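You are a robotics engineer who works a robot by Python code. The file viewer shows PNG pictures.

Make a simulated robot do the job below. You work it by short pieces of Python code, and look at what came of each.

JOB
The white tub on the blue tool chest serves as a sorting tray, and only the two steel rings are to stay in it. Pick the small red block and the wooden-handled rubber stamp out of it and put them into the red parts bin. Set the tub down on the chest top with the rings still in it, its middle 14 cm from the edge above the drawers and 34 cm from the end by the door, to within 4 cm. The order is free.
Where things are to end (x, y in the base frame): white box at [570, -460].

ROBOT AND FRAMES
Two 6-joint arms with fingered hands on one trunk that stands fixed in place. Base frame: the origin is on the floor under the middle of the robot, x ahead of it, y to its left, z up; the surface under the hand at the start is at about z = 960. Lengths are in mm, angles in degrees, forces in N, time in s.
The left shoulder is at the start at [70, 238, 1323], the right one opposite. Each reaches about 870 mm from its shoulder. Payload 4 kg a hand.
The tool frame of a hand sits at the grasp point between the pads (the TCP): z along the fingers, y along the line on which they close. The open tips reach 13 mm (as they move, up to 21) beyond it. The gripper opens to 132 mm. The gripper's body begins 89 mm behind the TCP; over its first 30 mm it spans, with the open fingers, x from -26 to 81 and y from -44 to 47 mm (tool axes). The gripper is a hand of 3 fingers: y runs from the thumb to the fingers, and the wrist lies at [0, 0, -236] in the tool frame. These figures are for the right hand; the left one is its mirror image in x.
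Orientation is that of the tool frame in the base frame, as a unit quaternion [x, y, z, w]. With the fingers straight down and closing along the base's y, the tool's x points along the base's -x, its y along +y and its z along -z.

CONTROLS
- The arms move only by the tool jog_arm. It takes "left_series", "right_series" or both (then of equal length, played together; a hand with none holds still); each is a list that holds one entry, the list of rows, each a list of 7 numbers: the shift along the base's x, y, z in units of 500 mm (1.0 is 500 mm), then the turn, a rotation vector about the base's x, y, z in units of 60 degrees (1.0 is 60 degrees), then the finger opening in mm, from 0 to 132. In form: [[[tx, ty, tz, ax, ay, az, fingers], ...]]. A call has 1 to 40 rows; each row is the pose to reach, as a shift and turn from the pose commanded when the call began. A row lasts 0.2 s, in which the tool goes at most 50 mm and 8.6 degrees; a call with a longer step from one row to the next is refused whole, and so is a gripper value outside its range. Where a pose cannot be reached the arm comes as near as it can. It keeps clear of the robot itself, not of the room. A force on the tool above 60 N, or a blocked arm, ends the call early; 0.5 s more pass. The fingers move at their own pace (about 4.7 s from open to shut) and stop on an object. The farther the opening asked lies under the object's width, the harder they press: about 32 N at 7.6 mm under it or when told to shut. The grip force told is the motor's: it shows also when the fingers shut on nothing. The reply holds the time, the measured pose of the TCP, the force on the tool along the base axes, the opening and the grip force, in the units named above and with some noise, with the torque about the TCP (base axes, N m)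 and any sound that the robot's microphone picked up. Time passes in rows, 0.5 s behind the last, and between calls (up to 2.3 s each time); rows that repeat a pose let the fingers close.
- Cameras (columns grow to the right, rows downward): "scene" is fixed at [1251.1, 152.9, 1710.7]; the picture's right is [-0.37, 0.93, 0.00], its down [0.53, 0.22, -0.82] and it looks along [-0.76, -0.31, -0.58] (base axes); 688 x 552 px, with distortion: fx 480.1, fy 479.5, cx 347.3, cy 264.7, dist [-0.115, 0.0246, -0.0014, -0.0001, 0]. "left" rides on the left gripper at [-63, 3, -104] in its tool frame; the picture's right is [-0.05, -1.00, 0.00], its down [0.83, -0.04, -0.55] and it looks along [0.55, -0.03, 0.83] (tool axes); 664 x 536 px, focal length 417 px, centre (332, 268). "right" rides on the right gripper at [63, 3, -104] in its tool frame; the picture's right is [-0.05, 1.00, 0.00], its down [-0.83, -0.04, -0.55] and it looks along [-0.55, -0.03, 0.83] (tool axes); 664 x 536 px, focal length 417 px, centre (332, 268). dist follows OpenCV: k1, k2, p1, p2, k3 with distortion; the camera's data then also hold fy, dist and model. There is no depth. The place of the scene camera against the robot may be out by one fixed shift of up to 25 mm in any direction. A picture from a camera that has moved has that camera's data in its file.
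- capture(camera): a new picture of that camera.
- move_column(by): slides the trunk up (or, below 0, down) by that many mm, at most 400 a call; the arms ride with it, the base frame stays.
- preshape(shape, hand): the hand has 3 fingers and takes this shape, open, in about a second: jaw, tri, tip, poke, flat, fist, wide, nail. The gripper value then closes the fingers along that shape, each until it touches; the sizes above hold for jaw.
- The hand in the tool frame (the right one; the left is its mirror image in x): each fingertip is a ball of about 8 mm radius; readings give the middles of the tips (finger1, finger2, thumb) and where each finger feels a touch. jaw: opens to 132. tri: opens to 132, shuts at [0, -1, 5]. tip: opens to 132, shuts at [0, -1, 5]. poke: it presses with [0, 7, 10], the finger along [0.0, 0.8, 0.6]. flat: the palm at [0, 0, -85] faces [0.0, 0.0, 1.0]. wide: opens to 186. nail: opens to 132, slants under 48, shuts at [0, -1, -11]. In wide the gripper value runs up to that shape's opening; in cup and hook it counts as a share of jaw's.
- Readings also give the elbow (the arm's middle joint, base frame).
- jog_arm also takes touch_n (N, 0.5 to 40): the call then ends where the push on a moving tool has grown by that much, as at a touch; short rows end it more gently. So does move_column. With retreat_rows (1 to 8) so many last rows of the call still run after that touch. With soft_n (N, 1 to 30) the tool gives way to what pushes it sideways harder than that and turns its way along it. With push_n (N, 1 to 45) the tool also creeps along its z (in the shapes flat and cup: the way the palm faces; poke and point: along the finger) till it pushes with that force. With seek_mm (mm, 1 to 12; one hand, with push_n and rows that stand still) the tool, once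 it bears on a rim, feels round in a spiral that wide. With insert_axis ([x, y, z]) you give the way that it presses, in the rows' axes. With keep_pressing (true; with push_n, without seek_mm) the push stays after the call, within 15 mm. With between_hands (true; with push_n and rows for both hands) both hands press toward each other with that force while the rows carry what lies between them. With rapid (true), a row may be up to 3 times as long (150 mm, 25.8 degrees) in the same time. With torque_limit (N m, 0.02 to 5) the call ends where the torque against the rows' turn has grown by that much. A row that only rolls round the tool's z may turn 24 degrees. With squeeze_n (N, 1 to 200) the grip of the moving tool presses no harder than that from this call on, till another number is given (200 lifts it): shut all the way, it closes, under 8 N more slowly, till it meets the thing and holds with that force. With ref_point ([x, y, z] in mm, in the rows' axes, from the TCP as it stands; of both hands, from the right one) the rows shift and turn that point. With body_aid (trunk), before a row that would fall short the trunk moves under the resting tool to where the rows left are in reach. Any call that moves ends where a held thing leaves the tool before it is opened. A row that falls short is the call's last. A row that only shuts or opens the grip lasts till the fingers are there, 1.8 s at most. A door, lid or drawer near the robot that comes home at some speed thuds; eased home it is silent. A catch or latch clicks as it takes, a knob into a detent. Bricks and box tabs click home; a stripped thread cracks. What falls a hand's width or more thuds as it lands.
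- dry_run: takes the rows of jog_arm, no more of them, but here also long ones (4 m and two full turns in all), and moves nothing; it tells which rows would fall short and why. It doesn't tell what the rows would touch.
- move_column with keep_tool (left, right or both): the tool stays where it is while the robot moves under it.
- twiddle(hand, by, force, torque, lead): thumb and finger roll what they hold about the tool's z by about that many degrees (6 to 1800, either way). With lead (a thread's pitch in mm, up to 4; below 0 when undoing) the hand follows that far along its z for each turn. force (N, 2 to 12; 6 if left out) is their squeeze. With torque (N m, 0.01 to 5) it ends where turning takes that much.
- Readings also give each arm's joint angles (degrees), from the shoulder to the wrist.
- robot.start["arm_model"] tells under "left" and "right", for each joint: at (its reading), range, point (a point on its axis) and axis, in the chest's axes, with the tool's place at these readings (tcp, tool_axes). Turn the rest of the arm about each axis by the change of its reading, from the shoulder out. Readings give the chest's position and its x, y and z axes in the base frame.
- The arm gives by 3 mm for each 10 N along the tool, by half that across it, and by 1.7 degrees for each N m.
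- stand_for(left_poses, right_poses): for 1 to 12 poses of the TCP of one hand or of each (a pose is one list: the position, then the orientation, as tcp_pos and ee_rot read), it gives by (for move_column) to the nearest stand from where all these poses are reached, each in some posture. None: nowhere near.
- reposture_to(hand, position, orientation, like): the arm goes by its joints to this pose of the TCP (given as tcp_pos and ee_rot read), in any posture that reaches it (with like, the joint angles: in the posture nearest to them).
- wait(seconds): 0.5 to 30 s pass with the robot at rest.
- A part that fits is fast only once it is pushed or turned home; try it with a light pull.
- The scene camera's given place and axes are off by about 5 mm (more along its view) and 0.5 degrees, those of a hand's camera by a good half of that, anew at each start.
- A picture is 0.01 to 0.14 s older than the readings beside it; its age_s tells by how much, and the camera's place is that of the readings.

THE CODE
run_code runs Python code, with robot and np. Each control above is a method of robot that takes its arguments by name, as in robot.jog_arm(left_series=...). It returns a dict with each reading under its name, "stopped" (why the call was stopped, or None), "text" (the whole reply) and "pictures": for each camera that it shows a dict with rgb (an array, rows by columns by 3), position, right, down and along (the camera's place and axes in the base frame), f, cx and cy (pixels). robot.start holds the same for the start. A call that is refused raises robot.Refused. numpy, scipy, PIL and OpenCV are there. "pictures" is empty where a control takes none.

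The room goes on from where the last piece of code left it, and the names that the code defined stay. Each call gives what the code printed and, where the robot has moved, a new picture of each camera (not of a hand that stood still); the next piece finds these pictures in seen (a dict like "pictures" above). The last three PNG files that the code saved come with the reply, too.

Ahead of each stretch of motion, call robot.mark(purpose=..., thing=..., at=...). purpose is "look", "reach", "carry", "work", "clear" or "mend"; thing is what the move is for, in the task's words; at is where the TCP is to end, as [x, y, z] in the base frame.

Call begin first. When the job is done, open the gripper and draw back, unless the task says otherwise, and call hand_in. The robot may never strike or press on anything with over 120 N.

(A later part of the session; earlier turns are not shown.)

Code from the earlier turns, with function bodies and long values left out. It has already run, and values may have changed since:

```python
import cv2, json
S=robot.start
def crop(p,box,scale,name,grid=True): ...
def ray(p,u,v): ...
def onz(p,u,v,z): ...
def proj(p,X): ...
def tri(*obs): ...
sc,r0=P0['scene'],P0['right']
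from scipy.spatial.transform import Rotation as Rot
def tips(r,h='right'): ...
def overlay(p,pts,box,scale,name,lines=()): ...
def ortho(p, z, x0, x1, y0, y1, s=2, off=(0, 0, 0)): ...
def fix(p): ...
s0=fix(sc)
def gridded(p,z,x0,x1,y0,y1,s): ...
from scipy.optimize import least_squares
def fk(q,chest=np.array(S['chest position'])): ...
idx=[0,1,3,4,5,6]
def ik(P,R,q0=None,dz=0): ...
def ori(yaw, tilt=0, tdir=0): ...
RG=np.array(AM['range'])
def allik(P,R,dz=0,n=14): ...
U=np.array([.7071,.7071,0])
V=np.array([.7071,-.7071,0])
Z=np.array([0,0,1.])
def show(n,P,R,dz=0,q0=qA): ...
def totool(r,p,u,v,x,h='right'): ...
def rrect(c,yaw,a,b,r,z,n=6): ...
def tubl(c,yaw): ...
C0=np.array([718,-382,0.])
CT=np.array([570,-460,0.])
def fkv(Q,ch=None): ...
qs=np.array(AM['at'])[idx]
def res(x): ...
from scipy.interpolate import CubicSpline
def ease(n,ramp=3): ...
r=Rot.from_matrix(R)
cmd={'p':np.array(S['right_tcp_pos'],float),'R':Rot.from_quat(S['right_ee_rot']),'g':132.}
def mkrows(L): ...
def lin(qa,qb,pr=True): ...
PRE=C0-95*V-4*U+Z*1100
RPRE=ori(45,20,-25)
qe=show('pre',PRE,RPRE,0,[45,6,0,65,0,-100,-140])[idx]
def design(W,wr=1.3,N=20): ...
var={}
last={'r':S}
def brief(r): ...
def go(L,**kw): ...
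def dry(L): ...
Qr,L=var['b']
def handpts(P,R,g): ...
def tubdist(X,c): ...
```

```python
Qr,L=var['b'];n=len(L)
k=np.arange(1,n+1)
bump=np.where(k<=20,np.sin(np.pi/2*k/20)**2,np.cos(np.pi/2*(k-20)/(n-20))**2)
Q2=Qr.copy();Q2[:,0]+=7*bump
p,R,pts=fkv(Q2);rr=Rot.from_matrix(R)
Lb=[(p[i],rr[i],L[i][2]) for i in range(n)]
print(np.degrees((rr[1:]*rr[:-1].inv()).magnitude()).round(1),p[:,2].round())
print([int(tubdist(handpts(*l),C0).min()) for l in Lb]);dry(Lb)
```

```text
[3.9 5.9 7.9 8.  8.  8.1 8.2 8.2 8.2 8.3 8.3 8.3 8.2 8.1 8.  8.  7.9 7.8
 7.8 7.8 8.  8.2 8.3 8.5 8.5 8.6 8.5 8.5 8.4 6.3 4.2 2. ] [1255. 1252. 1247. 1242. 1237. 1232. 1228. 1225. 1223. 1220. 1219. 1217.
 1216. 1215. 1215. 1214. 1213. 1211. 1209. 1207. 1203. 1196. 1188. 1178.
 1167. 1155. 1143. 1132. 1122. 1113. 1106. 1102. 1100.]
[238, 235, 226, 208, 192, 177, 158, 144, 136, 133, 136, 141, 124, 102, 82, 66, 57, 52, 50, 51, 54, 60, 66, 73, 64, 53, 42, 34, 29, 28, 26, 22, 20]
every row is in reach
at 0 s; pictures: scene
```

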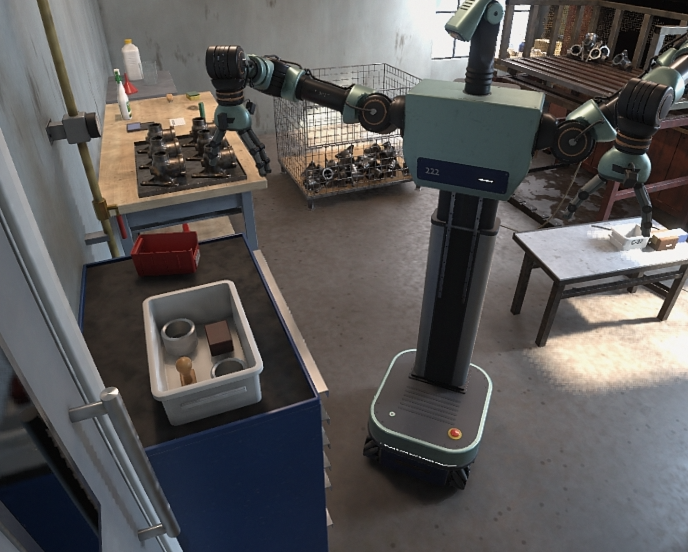

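```python
robot.mark(purpose='reach',thing='white tub',at=(C0-88*V-4*U+Z*995).round().tolist())
r=go(Lb[:22]);print(Q2[21])
mid=r['pictures']
qq=np.array(r['right_joint angles'])[idx]
if not r['stopped'] and np.abs(qq-Q2[21]).max()<25 and dry(Lb[22:]):
    r=go(Lb[22:])
print(r['text'])
```

```text
t 2.6 stop None pos [451.5, -454.1, 1233.4] F [-0.9, 0.0, -0.5] T [-0.01, -0.01, -0.02] w 110.5 gf 0.1 q [17.3, 92.6, 0.0, 95.6, -61.5, 89.8, 79.8] chest [1.7, -0.6, 1323.1]
  err [-193.3  -87.3   37. ] [18.8 73.6 21.2]
[  5.81  38.96 117.5    6.87 -33.34 -74.92]
time: 2.6
left_tcp_pos: [312.7, 325.7, 1254.5]
left_ee_rot: [0.0, 1.0, 0.0, -0.002]
left_ft_force: [-0.1, -0.7, -0.3]
left_wrist_torque: [-0.01, -0.01, 0.0]
left_grip_width: 131.7
left_finger_force: 0.0
left_shape: jaw
left_fingertips: [[-11.9, 73.9, 4.5], [12.1, 74.2, 5.4], [0.0, -75.2, 3.7]]
left_joint angles: [16.8, 135.7, 0.0, 133.2, -43.8, 75.1, -60.3]
left_elbow: [33.6, 464.6, 1552.6]
right_tcp_pos: [451.5, -454.1, 1233.4]
right_ee_rot: [-0.165, 0.953, 0.201, 0.153]
right_ft_force: [-0.9, 0.0, -0.5]
right_wrist_torque: [-0.01, -0.01, -0.02]
right_grip_width: 110.5
right_finger_force: 0.1
right_shape: jaw
right_fingertips: [[11.9, 62.6, 6.0], [-11.9, 63.6, 6.2], [-0.7, -63.6, 4.4]]
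right_joint angles: [17.3, 92.6, 0.0, 95.6, -61.5, 89.8, 79.8]
right_elbow: [92.9, -559.0, 1346.3]
right hand out of reach, approached as far as the arm can: row 7 (row 7: the arm can't take that pose from this posture; short by 17.0 mm and 8.0 degrees)
right joints allow a turn about the tool's z of: [90.0, -250.0]
trunk travel left (down, up): [-768.0, 172.0]
chest position: [1.7, -0.6, 1323.1]
chest axes: [[1.0, 0.0, -0.0011], [0.0, 1.0, 0.0003], [0.0011, -0.0003, 1.0]]
at 3 s; pictures: scene, right
```

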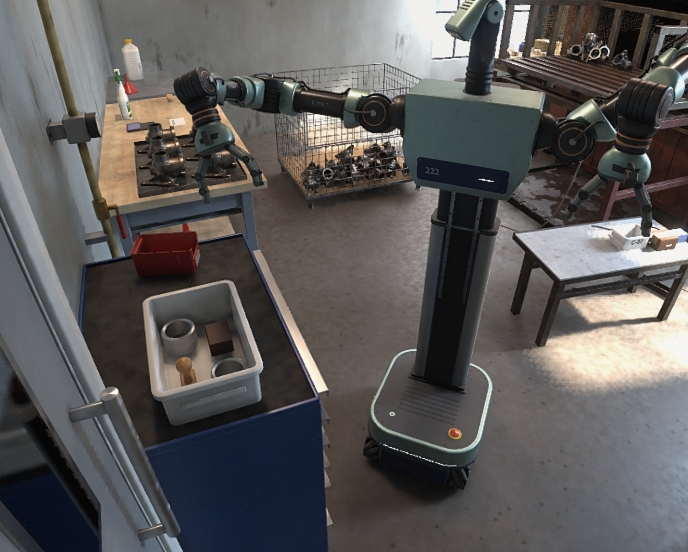

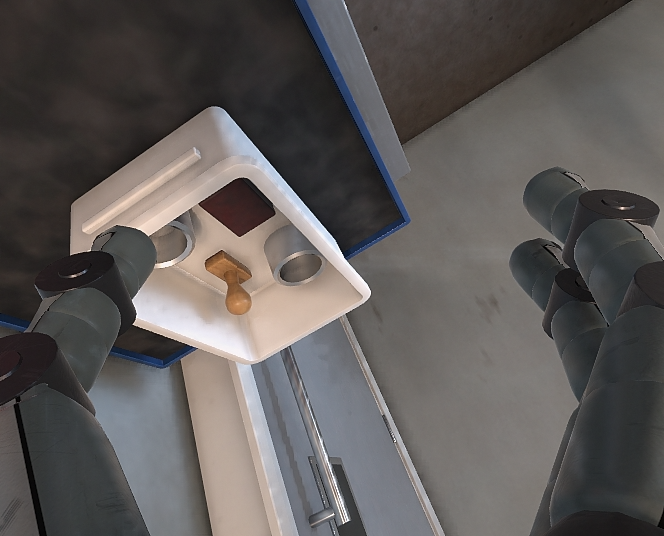

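```python
from scipy.optimize import minimize
r1=r;p1=seen['right']
cmd.update(p=np.array(r['right_tcp_pos'],float),R=Rot.from_quat(r['right_ee_rot']),g=110.)
qc=np.array(r['right_joint angles'])[idx]
def cost(q):
    Q=np.linspace(qc,q,13);p,R,_=fkv(Q);rr=Rot.from_matrix(R)
    ln=np.linalg.norm(np.diff(p,axis=0),axis=1).sum()+np.linalg.norm(p[-1]-PRE)
    ro=np.degrees((rr[1:]*rr[:-1].inv()).magnitude()).sum()+np.degrees((RPRE*rr[-1].inv()).magnitude())
    cl=min(tubdist(handpts(p[i],rr[i],110),C0).min() for i in range(13))
    return ln+1.0*ro+5*max(0,55-cl)
best=minimize(cost,Q2[20],bounds=[(-40,60),(10,65),(30,135),(-20,50),(-60,-22),(-150,0)],method='Powell',options=dict(maxfev=3000))
print(best.x.round(1),best.fun);lin(qc,best.x)
print(cost(Q2[20]));lin(qc,Q2[20])
```

```text
code18:12: OptimizeWarning: Initial guess is not within the specified bounds
  best=minimize(cost,Q2[20],bounds=[(-40,60),(10,65),(30,135),(-20,50),(-60,-22),(-150,0)],method='Powell',options=dict(maxfev=3000))
[  1.2  41.8 115.4 -17.8 -22.  -40.6] 715.1680575441495
len 360.0 dev 114.0 zmin 1209.0
   [ 17.  93.  96. -62.  90.  80.] [ 451. -454. 1234.] [ 0.23  0.43 -0.87] [  95. -558. 1346.]
   [ 15.  84.  99. -54.  71.  60.] [ 509. -378. 1234.] [ 0.4   0.67 -0.62] [ 108. -556. 1299.]
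   [ 12.  76. 102. -47.  53.  40.] [ 553. -327. 1257.] [ 0.55  0.78 -0.29] [ 116. -548. 1251.]
   [  9.  67. 106. -40.  34.  20.] [ 588. -311. 1284.] [0.69 0.72 0.03] [ 120. -533. 1205.]
   [  7.  59. 109. -32.  15.  -0.] [ 615. -326. 1293.] [0.82 0.52 0.25] [ 120. -512. 1161.]
   [  4.  50. 112. -25.  -3. -21.] [ 632. -359. 1269.] [0.93 0.24 0.29] [ 115. -484. 1120.]
   [  1.  42. 115. -18. -22. -41.] [ 635. -387. 1209.] [ 0.99 -0.03  0.16] [ 106. -451. 1084.]
740.1001546192052
len 395.0 dev 132.0 zmin 1203.0
   [ 17.  93.  96. -62.  90.  80.] [ 451. -454. 1234.] [ 0.23  0.43 -0.87] [  95. -558. 1346.]
   [ 15.  84.  99. -51.  71.  56.] [ 505. -370. 1244.] [ 0.39  0.71 -0.59] [ 108. -557. 1301.]
   [ 12.  76. 102. -40.  53.  32.] [ 545. -319. 1279.] [ 0.52  0.82 -0.22] [ 116. -549. 1255.]
   [ 10.  68. 105. -29.  35.   8.] [ 580. -309. 1312.] [0.66 0.75 0.11] [ 121. -535. 1210.]
   [  7.  60. 108. -19.  16. -15.] [ 611. -330. 1316.] [0.79 0.52 0.31] [ 121. -515. 1168.]
   [  5.  52. 112.  -8.  -2. -39.] [ 634. -359. 1279.] [0.92 0.26 0.29] [ 118. -490. 1128.]
   [  3.  44. 115.   3. -21. -63.] [ 641. -372. 1203.] [0.99 0.06 0.09] [ 111. -459. 1093.]
at 3 s; pictures: none, as the robot has not moved
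```

```python
bn=[(-40,60),(10,65),(30,135),(-20,50),(-60,-22),(-150,0)]
b2=minimize(cost,best.x,bounds=bn,method='Nelder-Mead',options=dict(maxfev=2500,initial_simplex=np.vstack([best.x]+[best.x+d for d in np.diag([-8,8,8,20,-8,-20])])))
qm=b2.x;print(qm.round(1),b2.fun);lin(qc,qm)
pm,Rm,_=fkv(qm[None]);pm=pm[0];Rm=Rot.from_matrix(Rm[0])
from scipy.spatial.transform import Slerp
def seg(P0,R0,g0,P1,R1,g1,v=35,w=8,ramp=2,n=None):
    P0=np.array(P0,float);P1=np.array(P1,float)
    if n is None: n=int(np.ceil(max(np.linalg.norm(P1-P0)/v,np.degrees((R1*R0.inv()).magnitude())/w)))+ramp
    s=np.clip(ease(n,ramp),0,1);sl=Slerp([0,1],Rot.concatenate([R0,R1]))
    return [(P0+(P1-P0)*t,sl(t),g0+(g1-g0)*(i+1)/n) for i,t in enumerate(s)]
def track(L,q,dz=0,every=1):
    q7=np.zeros(7);q7[idx]=q if len(q)==6 else np.array(q)[idx]
    for i,l in enumerate(L):
        q7,e,el=ik(l[0],l[1],q7,dz)
        if i%every==0 or i==len(L)-1 or e>1: print(i+1,l[0].round(0),q7[idx].round(0),round(e,1),el.round(0))
    return q7
L2=seg(pm,Rm,110,PRE,RPRE,44)
track(L2,qm);print([int(tubdist(handpts(*l),C0).min()) for l in L2])
```

```text
[-18.9  65.  125.8 -20.  -22.  -20.1] 578.6802581303275
len 305.0 dev 93.0 zmin 1138.0
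   [ 17.  93.  96. -62.  90.  80.] [ 451. -454. 1234.] [ 0.23  0.43 -0.87] [  95. -558. 1346.]
   [ 11.  88. 101. -55.  71.  63.] [ 496. -381. 1217.] [ 0.36  0.62 -0.69] [ 102. -558. 1318.]
   [  5.  83. 106. -48.  53.  46.] [ 529. -325. 1215.] [ 0.49  0.74 -0.46] [ 104. -556. 1289.]
   [ -1.  79. 111. -41.  34.  30.] [ 553. -294. 1218.] [ 0.62  0.75 -0.23] [ 100. -552. 1260.]
   [ -7.  74. 116. -34.  15.  13.] [ 571. -291. 1212.] [ 0.77  0.63 -0.06] [  90. -546. 1233.]
   [-13.  70. 121. -27.  -3.  -3.] [ 578. -310. 1187.] [ 0.9   0.43 -0.01] [  75. -538. 1207.]
   [-19.  65. 126. -20. -22. -20.] [ 567. -341. 1138.] [ 0.98  0.18 -0.1 ] [  55. -528. 1185.]
1 [ 570. -340. 1137.] [-17.  65. 126. -11. -23. -29.] 0.0 [  59. -529. 1186.]
2 [ 575. -338. 1134.] [-14.  65. 126.   8. -26. -48.] 0.0 [  67. -527. 1182.]
3 [ 583. -336. 1131.] [ -6.  60. 125.  29. -37. -72.] 0.0 [  83. -515. 1159.]
4 [ 591. -334. 1127.] [  2.  52. 124.  38. -51. -88.] 0.0 [ 108. -491. 1128.]
5 [ 599. -331. 1123.] [ 11.  44. 121.  39. -67. -98.] 0.0 [ 143. -460. 1101.]
6 [ 608. -329. 1119.] [  18.   36.  118.   36.  -81. -107.] 0.0 [ 181. -425. 1085.]
7 [ 616. -327. 1115.] [  25.   28.  113.   31.  -92. -114.] 0.0 [ 219. -389. 1080.]
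8 [ 624. -325. 1111.] [  32.   22.  108.   23. -101. -122.] 0.0 [ 252. -355. 1084.]
9 [ 632. -322. 1108.] [  37.   16.  102.   15. -108. -129.] 0.0 [ 281. -325. 1095.]
10 [ 640. -320. 1104.] [  42.   11.   94.    6. -112. -135.] 0.0 [ 304. -299. 1110.]
11 [ 645. -318. 1101.] [  45.    8.   89.    0. -114. -139.] 0.0 [ 318. -284. 1122.]
12 [ 648. -318. 1100.] [  47.    7.   86.   -2. -115. -141.] 0.0 [ 324. -277. 1128.]
[70, 69, 65, 58, 52, 45, 40, 34, 29, 24, 21, 20]
at 3 s; pictures: none, as the robot has not moved
```

```python
qm=np.array([-12,58,124.5,-2,-31,-43.]);lin(qc,qm)
Q=np.linspace(qc,qm,13);p,R,_=fkv(Q);rr=Rot.from_matrix(R)
cl=[int(tubdist(handpts(p[i],rr[i],110),C0).min()) for i in range(13)];print(cl)
pm=p[-1];Rm=rr[-1]
assert min(cl)>45
robot.mark(purpose='reach',thing='white tub',at=(C0-88*V-4*U+Z*995).round().tolist())
like=np.zeros(7);like[idx]=qm
r=robot.reposture_to(hand='right',position=pm.tolist(),orientation=Rm.as_quat().tolist(),like=like.tolist())
brief(r);print(r['text'])
cmd.update(p=pm,R=Rm)
if np.linalg.norm(np.array(r['right_tcp_pos'])-pm)<5:
    L2=seg(pm,Rm,108,PRE,RPRE,44)
    if dry(L2): r=go(L2);print(r['text'])
```

```text
len 382.0 dev 144.0 zmin 1135.0
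   [ 17.  93.  96. -62.  90.  80.] [ 451. -454. 1234.] [ 0.23  0.43 -0.87] [  95. -558. 1346.]
   [ 12.  87. 100. -52.  70.  59.] [ 502. -370. 1233.] [ 0.38  0.68 -0.63] [ 104. -558. 1312.]
   [  8.  81. 105. -42.  50.  39.] [ 539. -315. 1251.] [ 0.52  0.79 -0.32] [ 107. -554. 1277.]
   [  3.  75. 110. -32.  29.  18.] [ 570. -297. 1268.] [ 0.68  0.73 -0.04] [ 104. -548. 1243.]
   [ -2.  70. 115. -22.   9.  -2.] [ 594. -312. 1260.] [0.84 0.54 0.1 ] [  96. -538. 1210.]
   [ -7.  64. 120. -12. -11. -23.] [ 603. -343. 1215.] [0.96 0.28 0.06] [  83. -525. 1178.]
   [-12.  58. 124.  -2. -31. -43.] [ 586. -369. 1135.] [ 0.99  0.04 -0.16] [  65. -509. 1150.]
[179, 144, 145, 160, 153, 142, 136, 128, 115, 97, 75, 55, 59]
t 6.4 stop None pos [585.6, -368.8, 1134.4] F [-1.0, -0.4, -0.5] T [-0.01, -0.01, 0.02] w 110.3 gf 0.1 q [-12.4, 58.3, 0.0, 124.6, -3.4, -30.8, -41.4] chest [1.9, -0.4, 1322.8]
time: 6.4
left_tcp_pos: [313.0, 325.9, 1254.3]
left_ee_rot: [0.0, 1.0, 0.0, -0.002]
left_ft_force: [0.3, 0.0, -0.8]
left_wrist_torque: [0.0, 0.01, -0.01]
left_grip_width: 131.7
left_finger_force: 0.1
left_shape: jaw
left_fingertips: [[-11.9, 73.9, 4.5], [12.1, 74.2, 5.4], [0.0, -75.2, 3.7]]
left_joint angles: [16.8, 135.8, 0.0, 133.1, -43.8, 75.1, -60.4]
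left_elbow: [34.8, 461.5, 1549.1]
right_tcp_pos: [585.6, -368.8, 1134.4]
right_ee_rot: [-0.096, 0.754, -0.056, 0.647]
right_ft_force: [-1.0, -0.4, -0.5]
right_wrist_torque: [-0.01, -0.01, 0.02]
right_grip_width: 110.3
right_finger_force: 0.1
right_shape: jaw
right_fingertips: [[11.9, 62.6, 6.0], [-11.9, 63.6, 6.2], [-0.7, -63.6, 4.4]]
right_joint angles: [-12.4, 58.3, 0.0, 124.6, -3.4, -30.8, -41.4]
right_elbow: [60.0, -511.1, 1149.7]
trunk travel left (down, up): [-768.0, 172.0]
chest position: [1.9, -0.4, 1322.8]
chest axes: [[1.0, 0.0, -0.0013], [0.0, 1.0, 0.0002], [0.0013, -0.0002, 1.0]]
every row is in reach
t 9.2 stop None pos [649.0, -316.6, 1098.7] F [-0.9, 0.2, -0.2] T [0.02, -0.02, 0.01] w 39.7 gf 0.0 q [47.0, 7.1, 0.0, 86.3, -2.3, -114.6, -140.7] chest [2.9, 1.1, 1322.8]
  err [ 1.   1.1 -1.3] [-0.  0.  0.]
time: 9.2
left_tcp_pos: [314.5, 326.8, 1254.1]
left_ee_rot: [0.0, 1.0, 0.0, -0.002]
left_ft_force: [-0.5, 1.1, 0.0]
left_wrist_torque: [0.0, 0.0, 0.03]
left_grip_width: 131.7
left_finger_force: 0.0
left_shape: jaw
left_fingertips: [[-11.9, 73.9, 4.5], [12.1, 74.2, 5.4], [0.0, -75.2, 3.7]]
left_joint angles: [17.1, 135.5, 0.0, 133.4, -43.9, 75.3, -60.2]
left_elbow: [31.0, 459.8, 1551.8]
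right_tcp_pos: [649.0, -316.6, 1098.7]
right_ee_rot: [-0.377, 0.91, -0.128, 0.117]
right_ft_force: [-0.9, 0.2, -0.2]
right_wrist_torque: [0.02, -0.02, 0.01]
right_grip_width: 39.7
right_finger_force: 0.0
right_shape: jaw
right_fingertips: [[12.3, 26.5, 5.6], [-12.6, 26.2, 5.0], [0.4, -25.9, 2.5]]
right_joint angles: [47.0, 7.1, 0.0, 86.3, -2.3, -114.6, -140.7]
right_elbow: [321.1, -276.4, 1130.3]
right joints allow a turn about the tool's z of: [310.0, -30.0]
trunk travel left (down, up): [-768.0, 172.0]
chest position: [2.9, 1.1, 1322.8]
chest axes: [[1.0, 0.0, -0.0023], [0.0, 1.0, -0.0005], [0.0023, 0.0005, 1.0]]
at 9 s; pictures: scene, right
```

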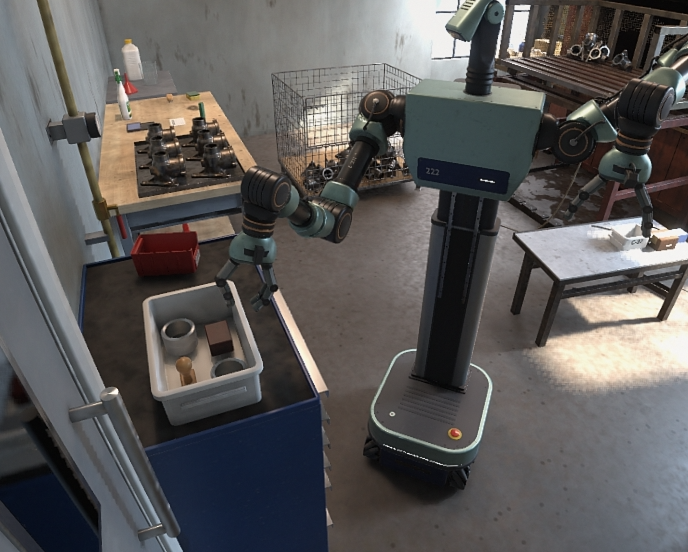

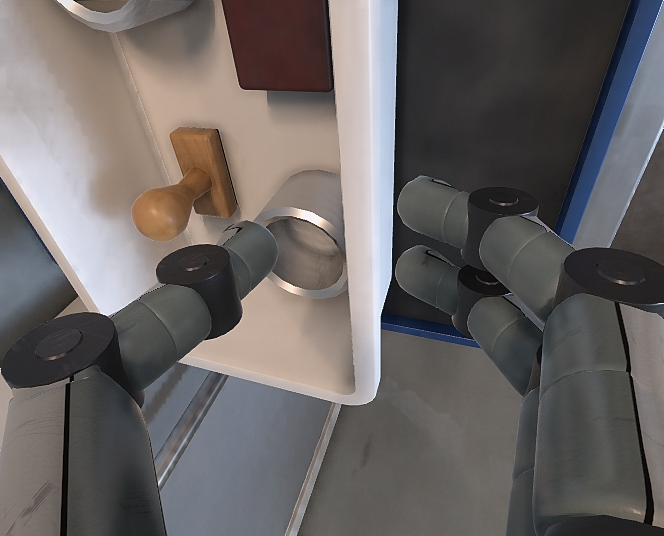

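```python
r2=r;p2=seen['right'];s2=fix(seen['scene'])
for uv in [(196,264),(58,342)]: print(totool(r2,p2,*uv,11))
for uv in [(505,199),(622,273)]: print(totool(r2,p2,*uv,23))
print([proj(p2,t) for t in tips(r2)])
def uvz(X,c=C0): X=np.array(X)-c;return np.array([X@U,X@V,X[2]]).round(1)
print('knob',tri((r0,437,426.5),(p1,238,302),(p2,158,216)))
print('blk',tri((r0,432.5,363.5),(p1,240,236.5),(p2,240,90)))
print('ring2',tri((r0,496.5,395),(p1,300.5,268),(p2,301,252)))
for uv in [(329,0),(340,170),(355,385),(368,0),(373,200),(376,385)]: print(uv,uvz(onz(p2,*uv,1060)))
overlay(p2,tips(r2),(0,0,664,536),1.6,'a.png',tubl(C0,45))
overlay(p1,tips(r1),(50,80,430,400),3,'b.png',tubl(C0,45))
overlay(s2,tips(r2),(190,220,310,340),8,'c.png')
```

```text
[ 11.   -31.97 -22.52]
[ 11.   -50.96 -47.4 ]
[ 23.    37.89 -20.56]
[ 23.    46.35 -49.49]
[array([425.93, 197.05]), array([419.5 , 270.88]), array([247.41, 246.77])]
knob (array([ 786.3, -374.9, 1025. ]), [3.1, 2.3, 0.8])
blk (array([ 701. , -381.4,  996.2]), [3.1, 2.3, 0.9])
ring2 (array([ 745.9, -299.7, 1010.4]), [2.3, 3.1, 0.8])
(329, 0) [ -58.4  -84.6 1060. ]
(340, 170) [  -6.8  -84.6 1060. ]
(355, 385) [ 125.7  -85.5 1060. ]
(368, 0) [ -58.1  -95.7 1060. ]
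(373, 200) [   4.1  -96.7 1060. ]
(376, 385) [ 120.8  -97.6 1060. ]
at 9 s; pictures: a.png, b.png, c.png
```

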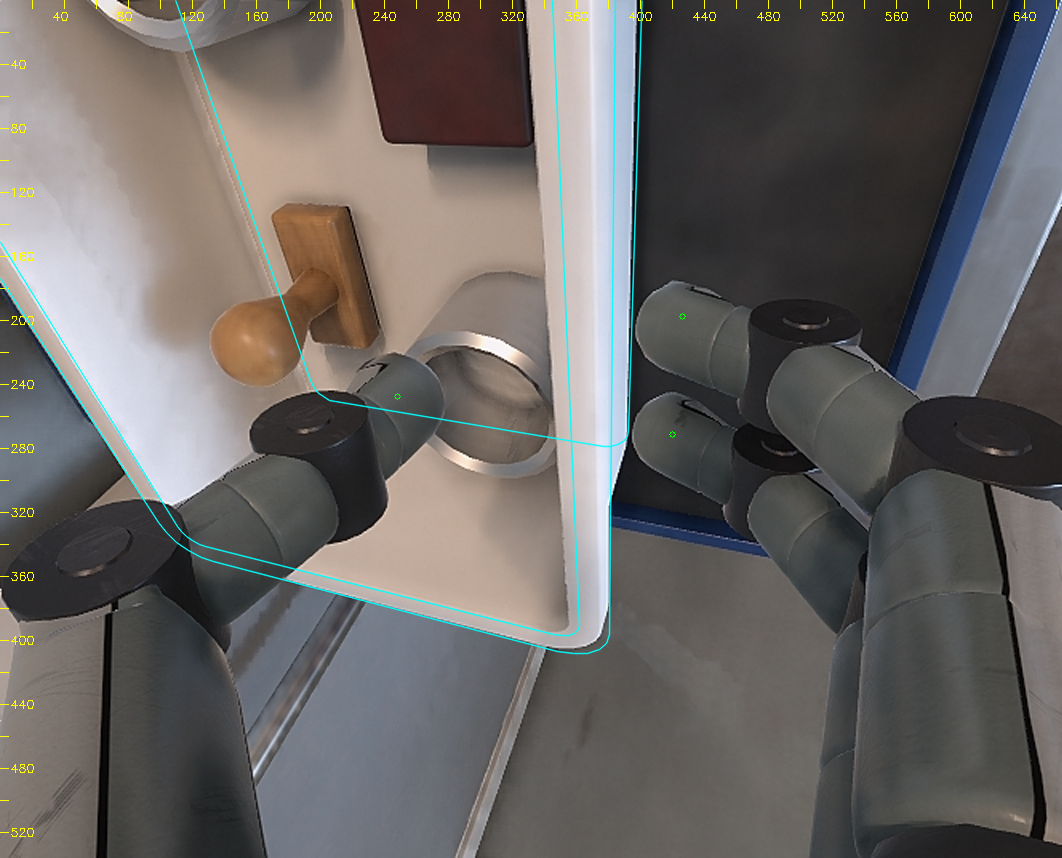

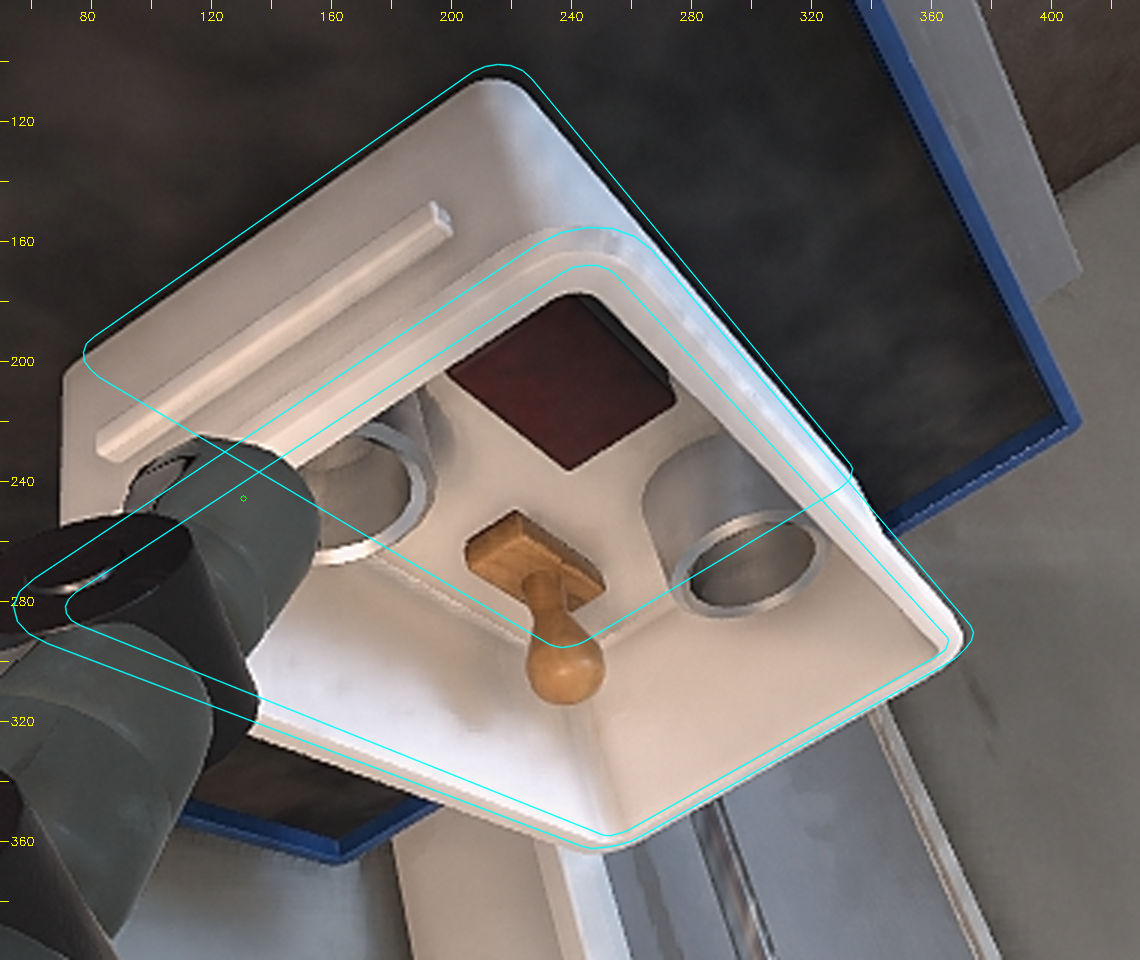

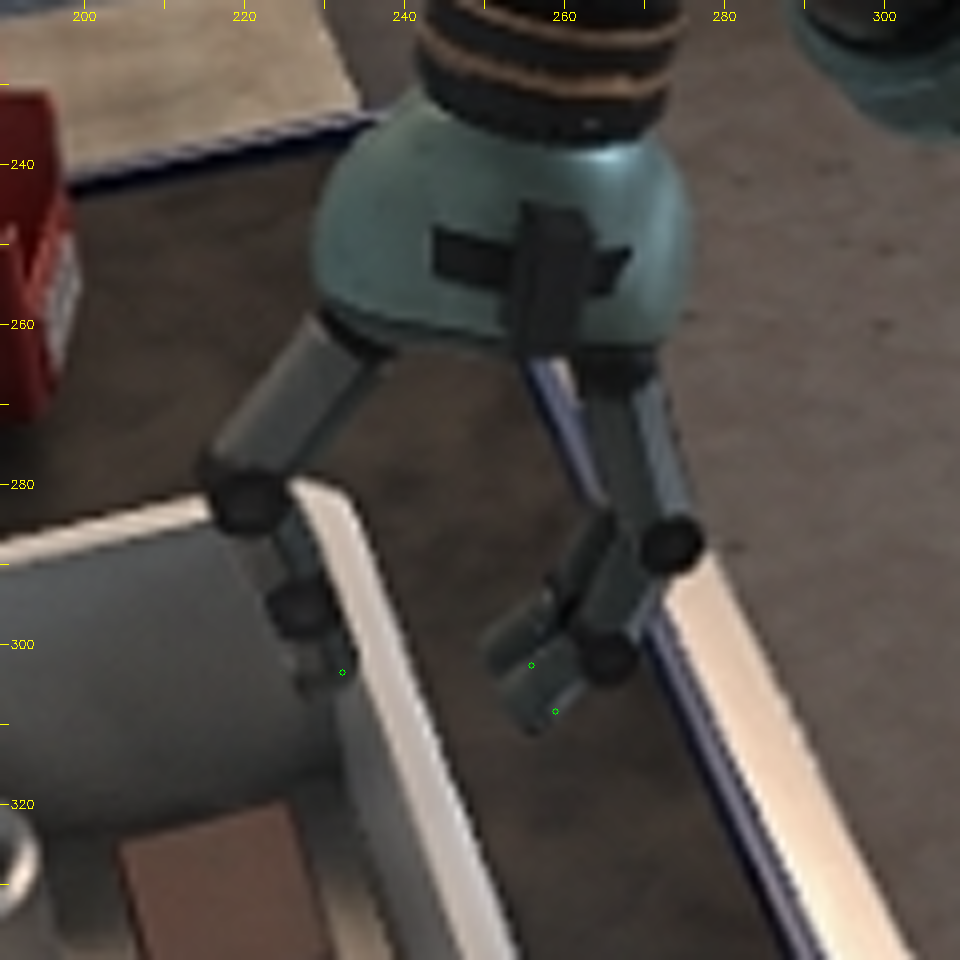

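```python
print('block end',uvz(onz(p2,240,90,999)),uvz(onz(p2,332,92,999)))
from scipy.interpolate import PchipInterpolator
def path(W,v=35,w=7.5,ramp=2):
    # smooth path from the commanded pose through waypoints (P,R,g)
    W=[(cmd['p'],cmd['R'],cmd['g'])]+[(np.array(a,float),b,c) for a,b,c in W]
    d=[max(np.linalg.norm(b[0]-a[0])/v,np.degrees((b[1]*a[1].inv()).magnitude())/w,1e-3) for a,b in zip(W[:-1],W[1:])]
    T=np.r_[0,np.cumsum(d)];n=int(np.ceil(T[-1]))+ramp
    ts=np.clip(ease(n,ramp)*T[-1],0,T[-1])
    P=PchipInterpolator(T,np.array([a[0] for a in W]))(ts)
    R=Slerp(T,Rot.concatenate([a[1] for a in W]))(ts);g=np.interp(ts,T,[a[2] for a in W])
    return [(P[i],R[i],g[i]) for i in range(n)]
def go(L,**kw):
    r=robot.jog_arm(right_series=[mkrows(L)],**kw);last['r']=r
    if r['stopped'] or 'out of reach' in r['text']:
        cmd.update(p=np.array(r['right_tcp_pos'],float),R=Rot.from_quat(r['right_ee_rot']));print(r['text']);r['ok']=False
    else:
        cmd.update(p=np.array(L[-1][0],float),R=L[-1][1],g=L[-1][2]);brief(r);r['ok']=True
        print('  err',(np.array(r['right_tcp_pos'])-cmd['p']).round(1),np.degrees((Rot.from_quat(r['right_ee_rot'])*cmd['R'].inv()).as_rotvec()).round(1))
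        for ln in r['text'].split('\n'):
            if any(w in ln for w in('sound','touch','heard','feel','right_fingertips')): print('  ',ln)
    return r
RG_=ori(45,19,-45);G=C0-86*V-3*U+Z*992
L3=path([(C0-92*V-3*U+Z*1045,RG_,42),(G,RG_,30)],v=25)
if dry(L3):
    r=go(L3)
    if r['ok'] and np.linalg.norm(r['right_ft_force'])<4:
        r=go([(G,RG_,0),(G,RG_,0)])
        print(r['text'])
```

```text
block end [-12.5 -13.2 999. ] [-13.2 -61.8 999. ]
every row is in reach
t 11.7 stop None pos [655.4, -322.0, 993.2] F [-0.2, 0.1, -1.1] T [-0.01, 0.01, -0.02] w 30.0 gf 0.1 q [41.2, 4.3, 0.0, 75.6, -9.6, -102.3, -140.9] chest [2.8, 1.1, 1322.8]
  err [0.3 1.3 1.2] [0.  0.1 0.2]
   right_fingertips: [[11.9, 22.6, 5.0], [-11.9, 23.0, 4.8], [0.0, -24.2, 3.5]]
t 14.3 stop None pos [656.0, -323.5, 992.6] F [2.0, -1.0, 0.3] T [0.12, 0.09, 0.03] w 0.0 gf 32.4 q [41.2, 4.4, 0.0, 75.7, -9.4, -102.6, -140.9] chest [4.5, 0.1, 1323.4]
  err [ 0.9 -0.2  0.6] [0.2 0.3 0.2]
   right_fingertips: [[12.3, 6.9, 4.2], [-11.4, 6.9, 3.5], [-0.1, -7.9, 4.1]]
   right_touch: [[12.1, 2.0, 6.6], [-10.6, 2.6, 5.8], [0.7, -2.1, 1.9]]
time: 14.3
left_tcp_pos: [315.2, 326.3, 1254.1]
left_ee_rot: [0.0, 1.0, 0.0, -0.003]
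left_ft_force: [0.3, -0.4, 1.1]
left_mean force: [0.13, -0.12, -0.07]
left_wrist_torque: [0.01, 0.0, -0.01]
left_grip_width: 131.7
left_finger_force: 0.0
left_shape: jaw
left_fingertips: [[-11.9, 73.9, 4.5], [12.1, 74.2, 5.4], [0.0, -75.2, 3.7]]
left_joint angles: [17.2, 135.5, 0.0, 133.4, -43.8, 75.3, -60.2]
left_elbow: [29.8, 464.5, 1550.6]
right_tcp_pos: [656.0, -323.5, 992.6]
right_ee_rot: [-0.379, 0.911, -0.15, 0.062]
right_ft_force: [2.0, -1.0, 0.3]
right_mean force: [0.26, -0.11, 0.06]
right_wrist_torque: [0.12, 0.09, 0.03]
right_grip_width: 0.0
right_finger_force: 32.4
right_shape: jaw
right_fingertips: [[12.3, 6.9, 4.2], [-11.4, 6.9, 3.5], [-0.1, -7.9, 4.1]]
right_touch: [[12.1, 2.0, 6.6], [-10.6, 2.6, 5.8], [0.7, -2.1, 1.9]]
right_joint angles: [41.2, 4.4, 0.0, 75.7, -9.4, -102.6, -140.9]
right_elbow: [302.6, -265.3, 1102.5]
right joints allow a turn about the tool's z of: [310.0, -30.0]
trunk travel left (down, up): [-768.0, 172.0]
chest position: [4.5, 0.1, 1323.4]
chest axes: [[1.0, 0.0, -0.0034], [0.0, 1.0, -0.0001], [0.0034, 0.0001, 1.0]]
at 14 s; pictures: scene, right
```

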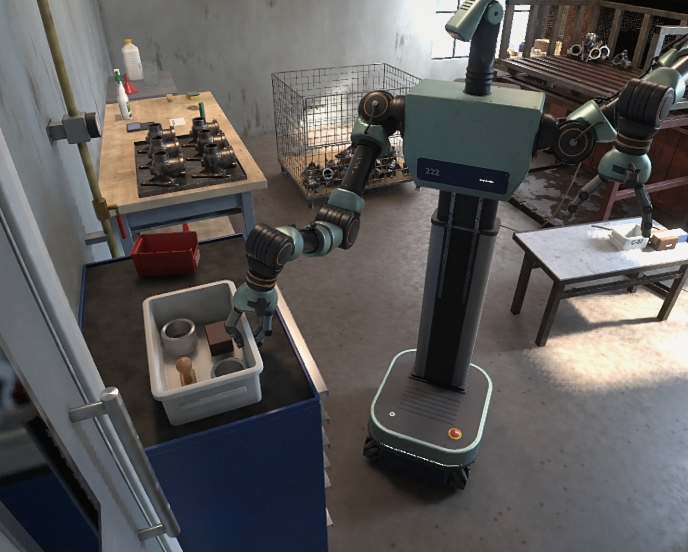

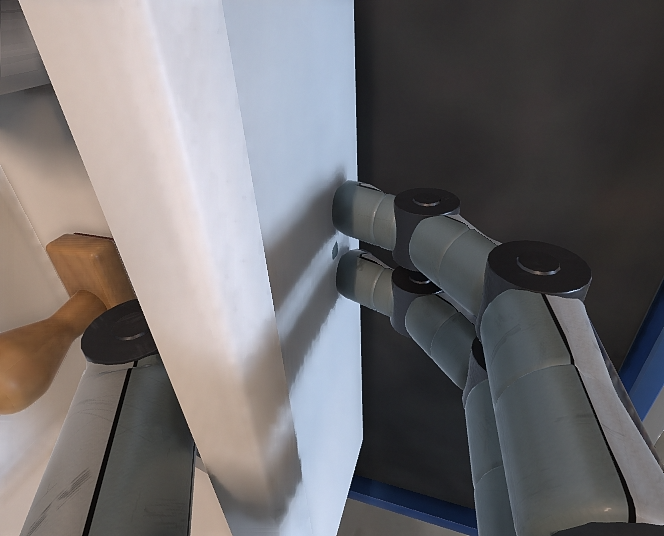

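```python
r3=r;p3=seen['right']
Cn=C0+1*U+1.5*V   # tub middle now
SH=CT-Cn
robot.mark(purpose='carry',thing='white tub',at=(G+SH).round().tolist())
RL=ori(45,24,-45)
L4=path([(G+28*Z,RL,0)],v=8)
r=go(L4)
```

```text
t 16.5 stop None pos [654.7, -324.4, 1017.4] F [-0.7, 0.3, -23.7] T [1.07, 1.0, 0.04] w 0.0 gf 32.1 q [40.1, 2.8, 0.0, 81.8, -14.1, -104.0, -142.0] chest [7.9, -1.0, 1323.7]
  err [-0.4 -1.1 -2.6] [ 0.5  0.6 -0.1]
   right_fingertips: [[11.3, 14.8, 7.3], [-12.1, 14.7, 6.6], [-0.6, -3.9, 3.1]]
   right_touch: [[11.4, 10.3, 9.5], [-12.3, 10.3, 9.8], [-0.7, 1.5, 0.0]]
at 17 s; pictures: scene, right
```

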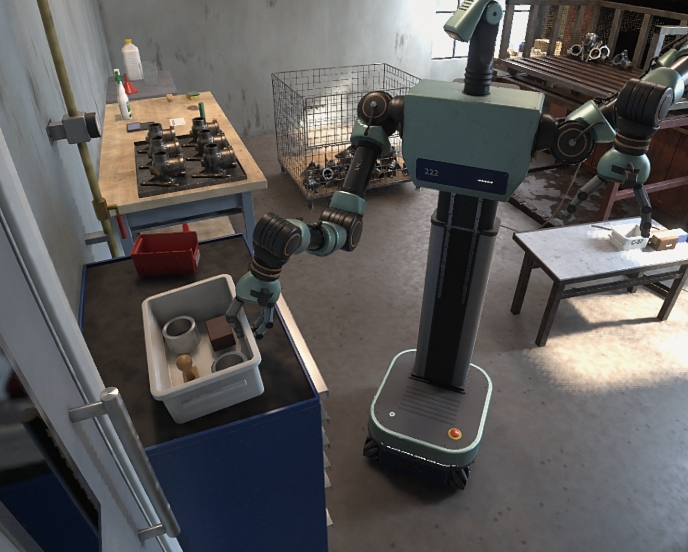

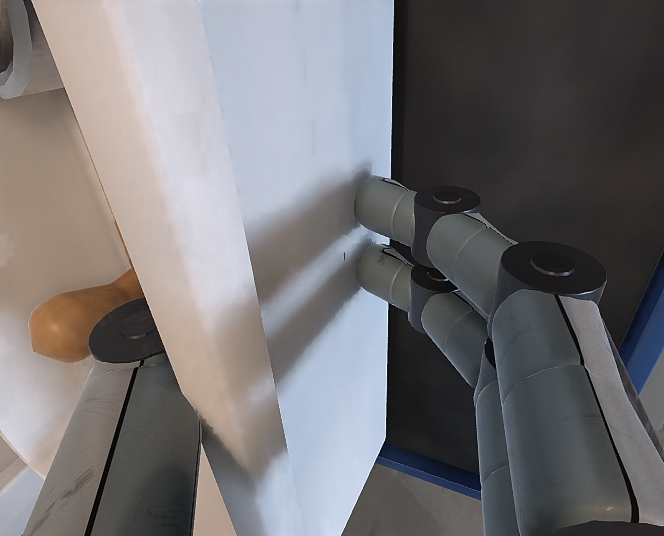

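```python
r4=r;p4=seen['right'];s4=fix(seen['scene'])
def tubtilt(c,yaw,ang,dz=0,dv=0):
    piv=np.array([c[0],c[1],960])+85*V
    Rt=Rot.from_rotvec(U*np.radians(ang))
    return [[Rt.apply(x-piv)+piv+dz*Z+dv*V for x in L] for L in tubl(c,yaw)]
overlay(s4,[],(120,260,290,440),6,'a.png',tubtilt((722,-388),44.5,8.3))
overlay(s0,[],(120,260,290,440),6,'b.png',tubtilt((722,-388),44.5,0))
overlay(p4,tips(r4),(0,0,664,536),1.5,'c.png',tubtilt(Cn,45,8.3)[2:])
```

```text
at 17 s; pictures: a.png, b.png, c.png
```

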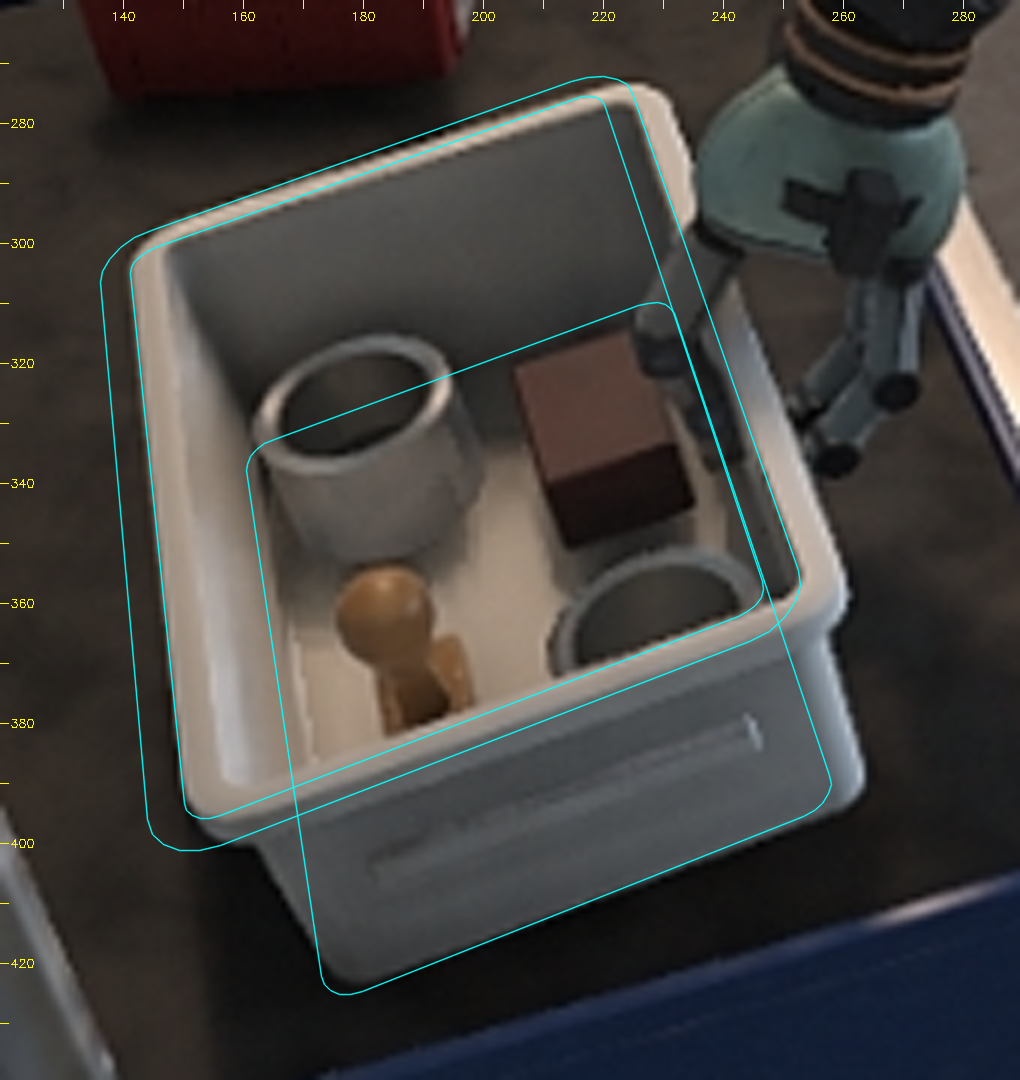

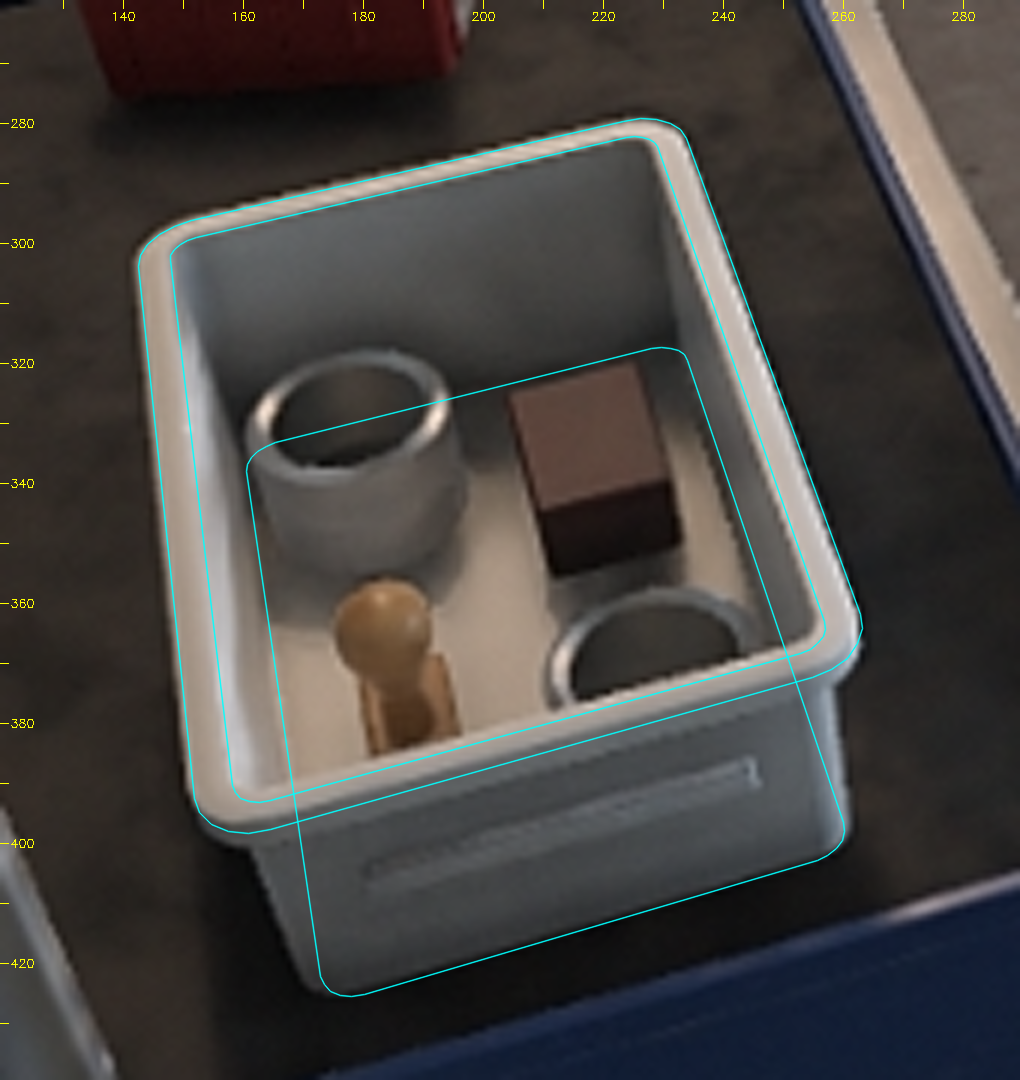

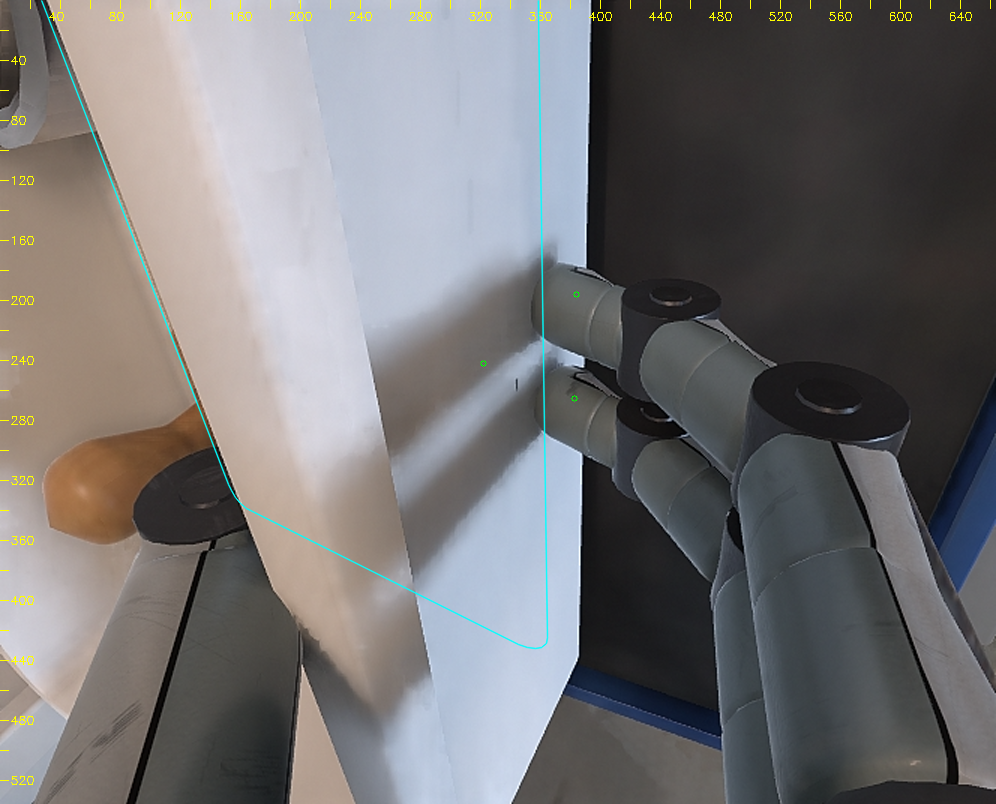

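```python
A=[(142,303,1060),(152,394,1060),(174,425.3,960),(260,399.5,960),(262.5,366,1057),(226,279.3,1060),(183.3,364.3,1027),(209,344.5,999),(177.8,329,1010)]
B=[(140.5,302),(150,392.5),(177,423.5),(263,392.5),(260.5,358.5),(225.5,273.5),(183.5,362),(210.5,339.5),(178,326.7)]
X=np.array([onz(s0,*a) for a in A]);piv=np.array([722,-388,960])+85*V
f=lambda x:np.array([proj(s0,Rot.from_rotvec(U*np.radians(x[0])).apply(p-piv)+piv+x[1]*Z+x[2]*V)-b for p,b in zip(X,B)]).ravel()
s=least_squares(f,[7,0,-7]);print('tilt,dz,dv',s.x,np.abs(s.fun).max())
RL=ori(45,30,-45)
show('over',G+SH+38*Z,RL,0,[18,25,0,110,5,-110,-135]);show('set',G+SH,RG_,0,[18,25,0,110,5,-110,-135])
r=go(path([(G+38*Z,RL,0)],v=8,w=2.5))
```

```text
tilt,dz,dv [ 4.6   4.23 -7.1 ] 1.3267817373113644
over dz 0 [  14.   25.  120.    4. -112. -134.] 0.0 [ 171. -373. 1048.]
set dz 0 [  16.   28.  111.   15. -113. -132.] 0.0 [ 179. -386. 1058.]
t 17.9 stop None pos [655.4, -324.7, 1026.0] F [-0.1, -0.5, -26.0] T [1.42, 1.01, -0.02] w 0.6 gf 31.9 q [37.5, 0.7, 0.0, 86.2, -19.7, -101.6, -142.9] chest [8.3, -1.3, 1323.7]
  err [ 0.3 -1.4 -4. ] [ 1.   0.9 -0.2]
   right_fingertips: [[11.8, 16.7, 8.1], [-12.1, 16.6, 7.9], [-0.9, -3.4, 2.1]]
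   right_touch: [[11.0, 14.1, 13.2], [-12.0, 14.0, 12.4], [0.3, -10.4, -18.7]]
at 18 s; pictures: scene, right
```

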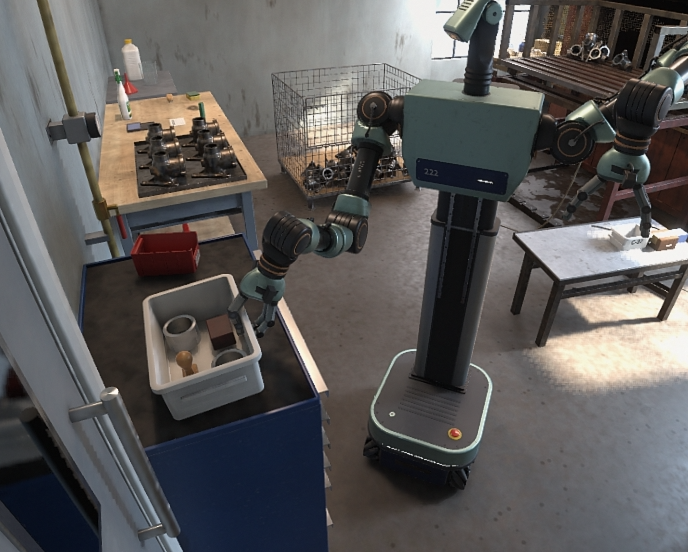

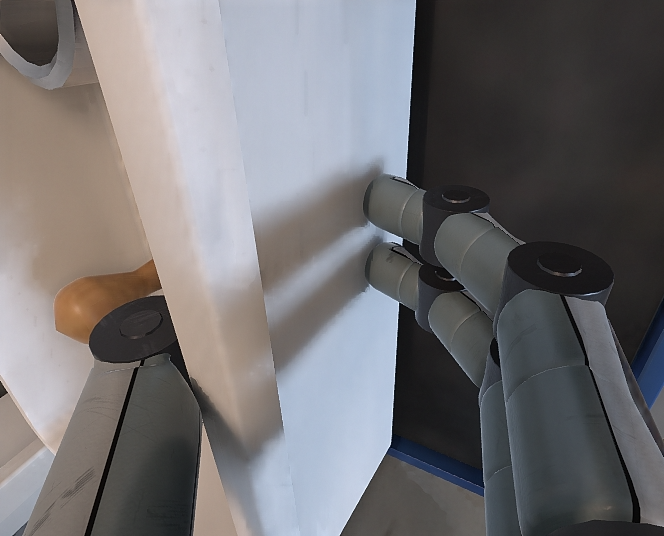

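```python
r5=r;p5=seen['right'];s5=fix(seen['scene'])
def gray(p): return cv2.cvtColor(np.ascontiguousarray(p['rgb']),cv2.COLOR_RGB2GRAY)
def tubpose(sB,x0):
    A=[(144,301,1060),(153,394,1060),(174,424,960),(259,399.5,960),(261,367,1057),(228,281,1060),(183.3,364.3,1027),(209,344.5,999),(204.3,325,999),(177.8,329,1010),(222,360,1010),(245,388,1030)]
    X=np.array([onz(s0,*a) for a in A]);c=np.array([722,-388,960.])
    T=lambda x:Rot.from_rotvec(np.radians(x[0]*U+x[1]*V+x[2]*Z)).apply(X-c)+c+x[3]*U+x[4]*V+x[5]*Z
    a=np.array([q[:2] for q in A],'f4');b=np.array([proj(s0,q) for q in T(np.array(x0,float))],'f4')
    b,st,_=cv2.calcOpticalFlowPyrLK(gray(s0),gray(sB),a,b,winSize=(13,13),maxLevel=0,flags=cv2.OPTFLOW_USE_INITIAL_FLOW)
    s=least_squares(lambda x:np.r_[(np.array([proj(s0,q) for q in T(x)])-b).ravel(),.3*(x[3]-x0[3])],x0,loss='soft_l1',f_scale=.4)
    Rr=Rot.from_rotvec(np.radians(s.x[0]*U+s.x[1]*V+s.x[2]*Z))
    print('rotU,V,Z, du,dv,dz',s.x,'res',np.abs(s.fun).max().round(2),'corner z',[(Rr.apply(a*135*U+b*85*V)[2]+s.x[5]).round(1) for a in(-1,1) for b in(-1,1)])
tubpose(s4,[5,0,0,0,-7,11]);tubpose(s5,[4,0,0,0,-9,16])
crop(s5,(120,260,290,440),6,'a.png')
```

```text
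rotU,V,Z, du,dv,dz [ 5.3   0.44  0.17  0.44 -7.51 10.4 ] res 1.77 corner z [np.float64(17.2), np.float64(1.5), np.float64(19.3), np.float64(3.6)]
rotU,V,Z, du,dv,dz [ 4.22  2.6   0.27  1.41 -7.94 15.09] res 1.67 corner z [np.float64(15.2), np.float64(2.7), np.float64(27.5), np.float64(15.0)]
at 18 s; pictures: a.png
```

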